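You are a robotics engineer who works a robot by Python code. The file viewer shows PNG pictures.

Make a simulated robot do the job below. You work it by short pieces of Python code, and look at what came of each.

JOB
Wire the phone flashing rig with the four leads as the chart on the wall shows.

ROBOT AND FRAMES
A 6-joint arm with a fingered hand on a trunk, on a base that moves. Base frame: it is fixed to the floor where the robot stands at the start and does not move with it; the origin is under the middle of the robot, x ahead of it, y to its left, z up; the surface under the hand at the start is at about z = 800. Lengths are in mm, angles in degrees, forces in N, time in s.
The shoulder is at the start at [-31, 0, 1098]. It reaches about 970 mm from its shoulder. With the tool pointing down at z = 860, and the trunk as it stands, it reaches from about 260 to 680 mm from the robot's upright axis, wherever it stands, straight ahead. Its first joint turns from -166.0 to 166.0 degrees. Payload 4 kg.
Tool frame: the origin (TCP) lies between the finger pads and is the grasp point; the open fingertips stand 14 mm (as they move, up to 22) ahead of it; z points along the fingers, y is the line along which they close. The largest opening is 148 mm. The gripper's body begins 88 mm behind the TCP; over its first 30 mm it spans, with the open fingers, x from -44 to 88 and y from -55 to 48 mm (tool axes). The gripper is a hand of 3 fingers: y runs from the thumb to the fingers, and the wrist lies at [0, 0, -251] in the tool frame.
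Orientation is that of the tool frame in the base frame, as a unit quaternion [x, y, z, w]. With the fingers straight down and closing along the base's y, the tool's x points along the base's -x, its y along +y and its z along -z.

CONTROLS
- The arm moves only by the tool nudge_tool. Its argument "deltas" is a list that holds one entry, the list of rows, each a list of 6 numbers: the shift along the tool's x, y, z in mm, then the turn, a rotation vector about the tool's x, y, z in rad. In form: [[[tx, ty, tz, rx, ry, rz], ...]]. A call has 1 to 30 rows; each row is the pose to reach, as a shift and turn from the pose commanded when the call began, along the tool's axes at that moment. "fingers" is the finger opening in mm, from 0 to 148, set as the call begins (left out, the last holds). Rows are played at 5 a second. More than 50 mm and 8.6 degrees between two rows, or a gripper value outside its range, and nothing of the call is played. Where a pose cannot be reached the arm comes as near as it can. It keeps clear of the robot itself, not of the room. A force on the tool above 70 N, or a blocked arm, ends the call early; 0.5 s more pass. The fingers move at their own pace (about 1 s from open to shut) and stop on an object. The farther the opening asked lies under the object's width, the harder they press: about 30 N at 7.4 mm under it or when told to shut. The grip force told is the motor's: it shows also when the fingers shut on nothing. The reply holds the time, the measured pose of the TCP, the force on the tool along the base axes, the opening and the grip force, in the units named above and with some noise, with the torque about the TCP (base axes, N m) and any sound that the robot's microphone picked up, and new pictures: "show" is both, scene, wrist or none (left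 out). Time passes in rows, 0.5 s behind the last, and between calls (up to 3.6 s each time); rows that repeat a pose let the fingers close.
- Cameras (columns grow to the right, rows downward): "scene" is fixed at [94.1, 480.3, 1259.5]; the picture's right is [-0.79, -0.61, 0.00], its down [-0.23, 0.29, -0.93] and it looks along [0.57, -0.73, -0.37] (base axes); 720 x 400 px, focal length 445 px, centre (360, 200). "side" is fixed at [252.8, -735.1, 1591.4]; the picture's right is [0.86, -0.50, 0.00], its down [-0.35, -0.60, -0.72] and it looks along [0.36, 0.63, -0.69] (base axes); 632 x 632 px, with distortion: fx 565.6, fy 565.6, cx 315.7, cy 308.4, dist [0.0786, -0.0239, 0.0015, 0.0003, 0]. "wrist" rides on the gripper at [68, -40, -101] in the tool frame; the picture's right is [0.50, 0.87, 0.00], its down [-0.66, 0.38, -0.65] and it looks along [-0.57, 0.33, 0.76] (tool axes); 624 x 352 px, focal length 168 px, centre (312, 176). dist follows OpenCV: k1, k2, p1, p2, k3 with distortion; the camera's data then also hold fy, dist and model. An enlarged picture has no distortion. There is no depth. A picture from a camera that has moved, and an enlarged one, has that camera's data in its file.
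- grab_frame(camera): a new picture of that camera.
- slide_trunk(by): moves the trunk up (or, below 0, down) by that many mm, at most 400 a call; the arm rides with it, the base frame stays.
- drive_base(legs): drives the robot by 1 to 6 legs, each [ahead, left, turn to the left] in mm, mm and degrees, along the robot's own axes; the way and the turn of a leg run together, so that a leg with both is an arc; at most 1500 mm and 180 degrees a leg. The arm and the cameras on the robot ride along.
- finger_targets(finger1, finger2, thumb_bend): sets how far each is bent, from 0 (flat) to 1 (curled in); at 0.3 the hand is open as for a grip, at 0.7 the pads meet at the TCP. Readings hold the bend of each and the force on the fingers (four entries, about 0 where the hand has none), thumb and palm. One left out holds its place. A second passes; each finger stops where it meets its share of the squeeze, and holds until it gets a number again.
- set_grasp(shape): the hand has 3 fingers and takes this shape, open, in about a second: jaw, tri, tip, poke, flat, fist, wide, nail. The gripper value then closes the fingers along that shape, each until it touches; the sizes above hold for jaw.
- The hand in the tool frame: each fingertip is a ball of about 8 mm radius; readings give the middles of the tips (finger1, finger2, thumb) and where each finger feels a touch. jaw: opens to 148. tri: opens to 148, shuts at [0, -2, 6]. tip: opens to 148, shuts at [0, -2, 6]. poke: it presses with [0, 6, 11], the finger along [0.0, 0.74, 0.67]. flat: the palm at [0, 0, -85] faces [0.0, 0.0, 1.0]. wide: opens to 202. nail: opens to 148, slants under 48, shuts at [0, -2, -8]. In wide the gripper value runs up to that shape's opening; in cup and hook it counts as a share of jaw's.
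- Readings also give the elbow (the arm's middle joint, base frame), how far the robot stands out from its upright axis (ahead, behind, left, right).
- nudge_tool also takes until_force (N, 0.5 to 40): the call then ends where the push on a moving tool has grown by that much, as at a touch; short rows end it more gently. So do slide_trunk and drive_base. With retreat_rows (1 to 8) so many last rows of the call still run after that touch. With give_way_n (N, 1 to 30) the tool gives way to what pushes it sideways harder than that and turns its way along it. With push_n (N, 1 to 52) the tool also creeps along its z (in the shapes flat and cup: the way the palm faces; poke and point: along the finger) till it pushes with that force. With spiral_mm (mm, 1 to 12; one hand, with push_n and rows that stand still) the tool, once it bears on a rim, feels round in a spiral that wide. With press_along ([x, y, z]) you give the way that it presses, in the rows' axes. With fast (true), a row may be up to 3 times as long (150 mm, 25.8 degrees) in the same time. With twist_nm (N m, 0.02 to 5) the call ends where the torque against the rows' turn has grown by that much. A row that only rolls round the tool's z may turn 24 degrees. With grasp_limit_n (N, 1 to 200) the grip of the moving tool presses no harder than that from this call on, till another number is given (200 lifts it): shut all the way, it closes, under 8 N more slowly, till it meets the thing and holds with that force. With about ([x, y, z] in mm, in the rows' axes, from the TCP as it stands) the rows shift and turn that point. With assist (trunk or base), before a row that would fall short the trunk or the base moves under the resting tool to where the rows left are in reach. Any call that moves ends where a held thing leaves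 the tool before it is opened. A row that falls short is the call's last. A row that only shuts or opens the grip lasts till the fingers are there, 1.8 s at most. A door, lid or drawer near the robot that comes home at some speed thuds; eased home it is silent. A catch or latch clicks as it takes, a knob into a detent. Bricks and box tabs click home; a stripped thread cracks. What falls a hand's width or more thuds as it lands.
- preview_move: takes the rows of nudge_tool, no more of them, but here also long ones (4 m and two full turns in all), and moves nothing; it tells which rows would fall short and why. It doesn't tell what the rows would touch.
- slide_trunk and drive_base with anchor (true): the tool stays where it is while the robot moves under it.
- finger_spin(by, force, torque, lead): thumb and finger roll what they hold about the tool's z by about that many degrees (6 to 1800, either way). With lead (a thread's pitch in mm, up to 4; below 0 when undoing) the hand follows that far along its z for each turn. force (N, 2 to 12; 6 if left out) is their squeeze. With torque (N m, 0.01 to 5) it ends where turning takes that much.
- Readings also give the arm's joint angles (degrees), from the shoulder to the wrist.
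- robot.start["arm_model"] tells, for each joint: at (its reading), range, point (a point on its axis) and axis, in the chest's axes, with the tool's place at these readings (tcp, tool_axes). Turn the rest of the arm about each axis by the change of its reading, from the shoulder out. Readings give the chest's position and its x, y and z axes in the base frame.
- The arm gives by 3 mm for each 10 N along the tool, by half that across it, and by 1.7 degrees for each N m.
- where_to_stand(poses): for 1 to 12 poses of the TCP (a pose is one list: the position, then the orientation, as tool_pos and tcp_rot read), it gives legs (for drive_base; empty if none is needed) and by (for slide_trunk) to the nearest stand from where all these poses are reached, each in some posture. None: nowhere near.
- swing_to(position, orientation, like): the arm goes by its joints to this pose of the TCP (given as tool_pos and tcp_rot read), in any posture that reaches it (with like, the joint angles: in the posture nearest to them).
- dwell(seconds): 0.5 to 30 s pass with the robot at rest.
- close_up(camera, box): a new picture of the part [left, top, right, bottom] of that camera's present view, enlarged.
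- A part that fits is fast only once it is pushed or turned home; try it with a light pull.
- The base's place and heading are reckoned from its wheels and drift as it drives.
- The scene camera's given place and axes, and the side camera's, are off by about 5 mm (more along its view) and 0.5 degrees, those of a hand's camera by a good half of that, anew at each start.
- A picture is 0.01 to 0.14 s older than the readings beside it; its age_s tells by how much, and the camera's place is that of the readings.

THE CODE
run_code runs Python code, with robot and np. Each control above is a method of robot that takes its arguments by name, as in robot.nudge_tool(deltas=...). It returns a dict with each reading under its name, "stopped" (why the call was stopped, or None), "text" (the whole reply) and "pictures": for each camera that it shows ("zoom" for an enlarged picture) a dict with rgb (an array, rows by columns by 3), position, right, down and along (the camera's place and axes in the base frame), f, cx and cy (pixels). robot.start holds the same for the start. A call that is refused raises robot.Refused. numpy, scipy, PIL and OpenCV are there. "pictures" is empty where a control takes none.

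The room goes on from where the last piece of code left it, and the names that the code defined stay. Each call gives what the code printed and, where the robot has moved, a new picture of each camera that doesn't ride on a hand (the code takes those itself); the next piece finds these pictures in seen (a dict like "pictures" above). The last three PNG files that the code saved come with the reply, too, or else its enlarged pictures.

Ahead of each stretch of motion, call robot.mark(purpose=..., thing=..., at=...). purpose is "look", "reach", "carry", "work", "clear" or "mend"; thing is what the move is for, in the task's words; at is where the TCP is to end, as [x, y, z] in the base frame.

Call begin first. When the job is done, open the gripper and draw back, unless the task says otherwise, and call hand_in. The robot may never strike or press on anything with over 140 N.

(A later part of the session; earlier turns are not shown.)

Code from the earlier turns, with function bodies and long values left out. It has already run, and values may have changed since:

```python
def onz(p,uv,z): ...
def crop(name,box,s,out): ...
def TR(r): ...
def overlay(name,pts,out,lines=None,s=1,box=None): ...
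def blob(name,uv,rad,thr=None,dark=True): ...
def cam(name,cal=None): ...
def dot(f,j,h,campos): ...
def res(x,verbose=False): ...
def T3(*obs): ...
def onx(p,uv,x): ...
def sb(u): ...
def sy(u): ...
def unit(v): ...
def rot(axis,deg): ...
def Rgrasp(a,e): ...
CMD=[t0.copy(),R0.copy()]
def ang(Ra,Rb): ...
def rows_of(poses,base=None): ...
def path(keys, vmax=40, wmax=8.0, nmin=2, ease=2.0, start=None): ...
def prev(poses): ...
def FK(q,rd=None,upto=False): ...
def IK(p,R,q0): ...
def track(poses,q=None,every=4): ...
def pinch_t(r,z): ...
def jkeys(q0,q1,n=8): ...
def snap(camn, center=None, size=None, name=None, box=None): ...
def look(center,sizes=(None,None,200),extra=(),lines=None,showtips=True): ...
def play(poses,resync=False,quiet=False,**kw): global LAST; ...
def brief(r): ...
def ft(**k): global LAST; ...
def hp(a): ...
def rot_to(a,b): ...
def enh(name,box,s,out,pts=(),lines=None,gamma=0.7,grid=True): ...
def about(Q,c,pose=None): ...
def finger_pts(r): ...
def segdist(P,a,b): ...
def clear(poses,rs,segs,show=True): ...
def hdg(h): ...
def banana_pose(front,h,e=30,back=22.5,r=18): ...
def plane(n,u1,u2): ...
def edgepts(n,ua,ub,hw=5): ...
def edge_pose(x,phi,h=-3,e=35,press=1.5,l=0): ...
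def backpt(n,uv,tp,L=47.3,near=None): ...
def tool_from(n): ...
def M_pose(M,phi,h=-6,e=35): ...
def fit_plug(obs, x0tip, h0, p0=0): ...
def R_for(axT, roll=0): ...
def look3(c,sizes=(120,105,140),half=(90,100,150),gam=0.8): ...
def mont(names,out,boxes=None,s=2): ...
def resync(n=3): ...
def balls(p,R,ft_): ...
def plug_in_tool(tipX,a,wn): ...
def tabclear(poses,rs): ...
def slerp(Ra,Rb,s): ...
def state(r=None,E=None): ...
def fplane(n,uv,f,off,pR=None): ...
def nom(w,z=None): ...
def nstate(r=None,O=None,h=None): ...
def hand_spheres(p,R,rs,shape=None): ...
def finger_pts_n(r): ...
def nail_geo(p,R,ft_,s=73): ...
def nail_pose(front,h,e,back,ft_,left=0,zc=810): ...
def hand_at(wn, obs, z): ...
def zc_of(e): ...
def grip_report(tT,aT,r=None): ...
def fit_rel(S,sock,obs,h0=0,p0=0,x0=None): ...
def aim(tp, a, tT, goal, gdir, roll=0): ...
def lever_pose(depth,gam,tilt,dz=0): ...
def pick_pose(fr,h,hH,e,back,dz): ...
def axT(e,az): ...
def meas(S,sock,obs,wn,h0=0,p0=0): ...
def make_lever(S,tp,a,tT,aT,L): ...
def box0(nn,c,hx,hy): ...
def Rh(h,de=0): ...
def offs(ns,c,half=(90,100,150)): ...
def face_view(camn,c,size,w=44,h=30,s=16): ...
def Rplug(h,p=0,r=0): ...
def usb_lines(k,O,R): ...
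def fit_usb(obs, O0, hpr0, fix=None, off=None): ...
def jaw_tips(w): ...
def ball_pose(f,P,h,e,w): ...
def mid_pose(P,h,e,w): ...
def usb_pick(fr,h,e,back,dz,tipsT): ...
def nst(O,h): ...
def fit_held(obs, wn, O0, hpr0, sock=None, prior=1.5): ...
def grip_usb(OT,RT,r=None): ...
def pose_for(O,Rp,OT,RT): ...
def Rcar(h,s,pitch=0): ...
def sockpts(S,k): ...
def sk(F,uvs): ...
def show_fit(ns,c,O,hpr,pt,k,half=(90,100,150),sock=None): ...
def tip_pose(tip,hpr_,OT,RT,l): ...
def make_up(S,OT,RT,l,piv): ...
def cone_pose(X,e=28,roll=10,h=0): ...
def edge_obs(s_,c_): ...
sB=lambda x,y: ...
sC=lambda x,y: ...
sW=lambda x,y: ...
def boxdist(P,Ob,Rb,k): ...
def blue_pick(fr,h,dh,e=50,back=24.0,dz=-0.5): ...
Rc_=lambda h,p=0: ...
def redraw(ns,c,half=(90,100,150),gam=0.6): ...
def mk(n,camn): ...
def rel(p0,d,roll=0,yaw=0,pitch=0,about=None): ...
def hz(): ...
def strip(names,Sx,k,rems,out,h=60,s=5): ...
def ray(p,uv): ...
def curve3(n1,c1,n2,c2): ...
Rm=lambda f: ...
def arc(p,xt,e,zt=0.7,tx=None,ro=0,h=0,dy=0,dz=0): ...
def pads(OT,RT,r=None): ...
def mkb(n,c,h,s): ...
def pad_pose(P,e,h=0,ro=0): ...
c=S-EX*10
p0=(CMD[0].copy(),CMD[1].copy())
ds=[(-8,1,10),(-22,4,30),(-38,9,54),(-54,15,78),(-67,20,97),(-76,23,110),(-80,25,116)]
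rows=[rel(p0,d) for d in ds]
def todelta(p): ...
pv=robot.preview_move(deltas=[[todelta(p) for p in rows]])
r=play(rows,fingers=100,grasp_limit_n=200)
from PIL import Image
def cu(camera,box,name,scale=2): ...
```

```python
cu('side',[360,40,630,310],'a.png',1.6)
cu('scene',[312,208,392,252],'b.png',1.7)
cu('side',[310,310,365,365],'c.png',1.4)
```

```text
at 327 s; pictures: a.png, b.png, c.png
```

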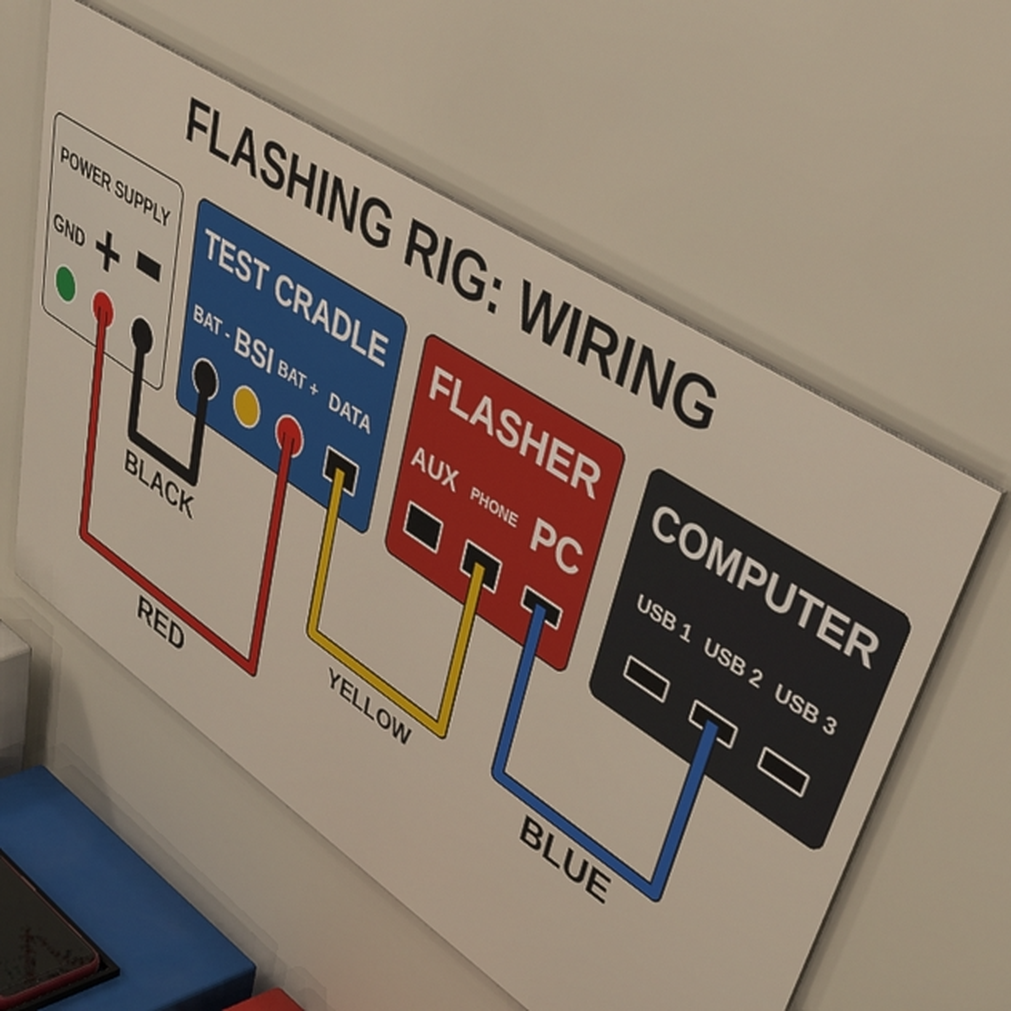

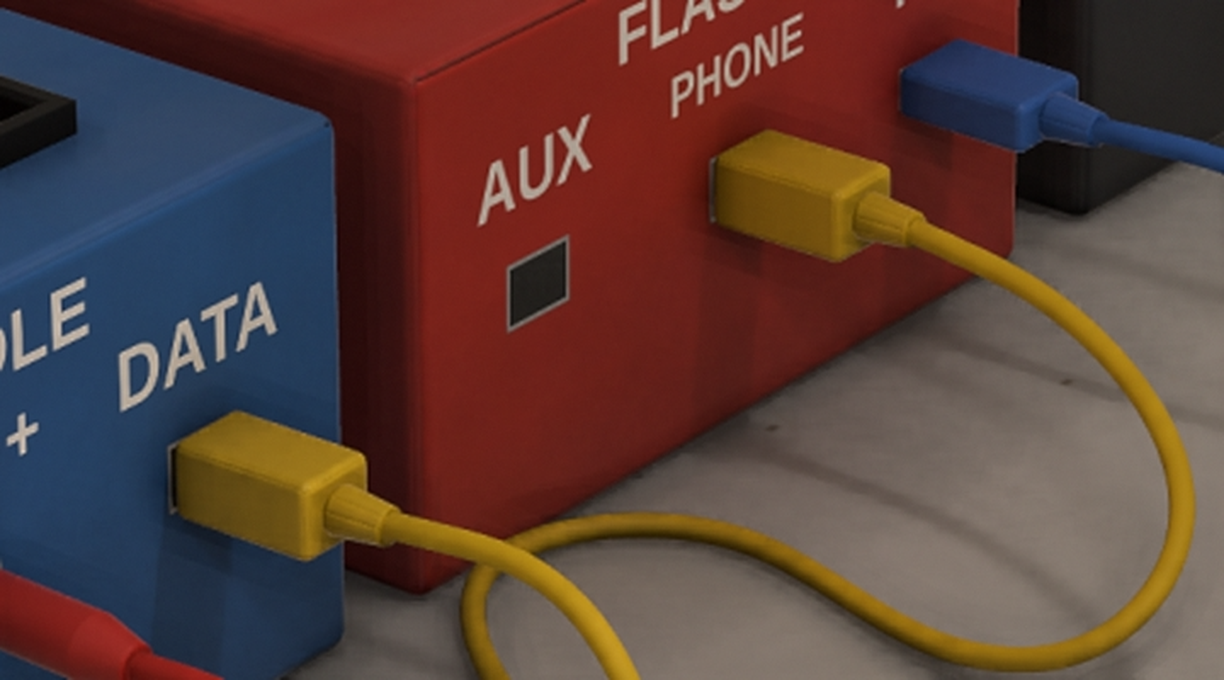

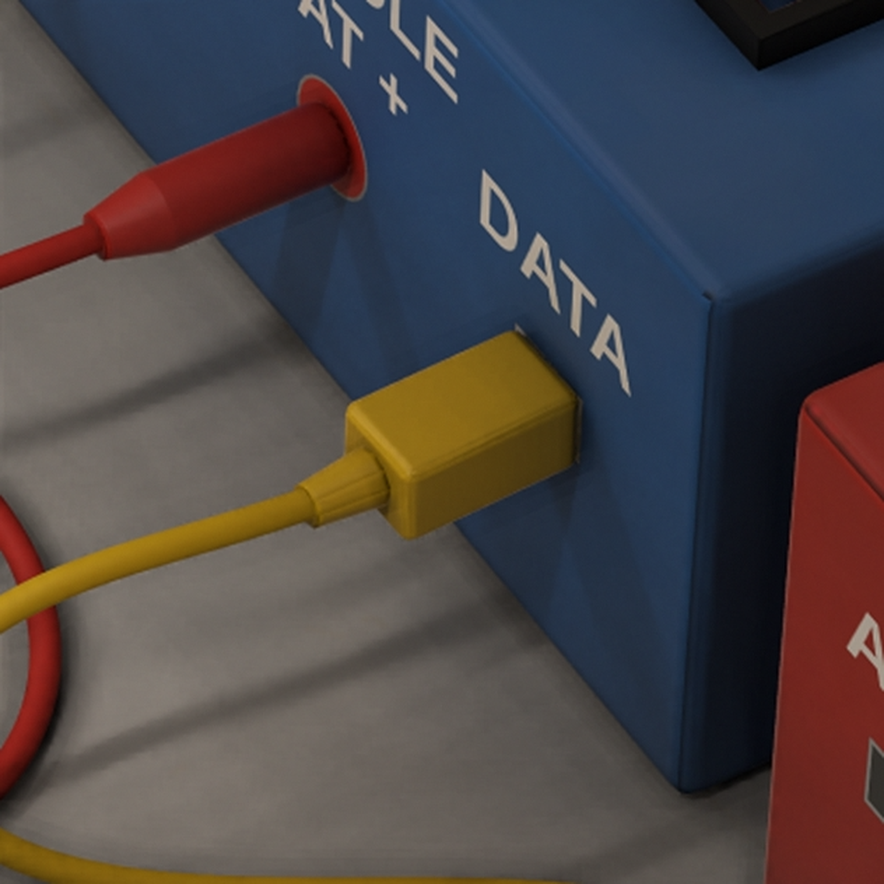

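Request:
hand_in()

```text
Handed in.
```

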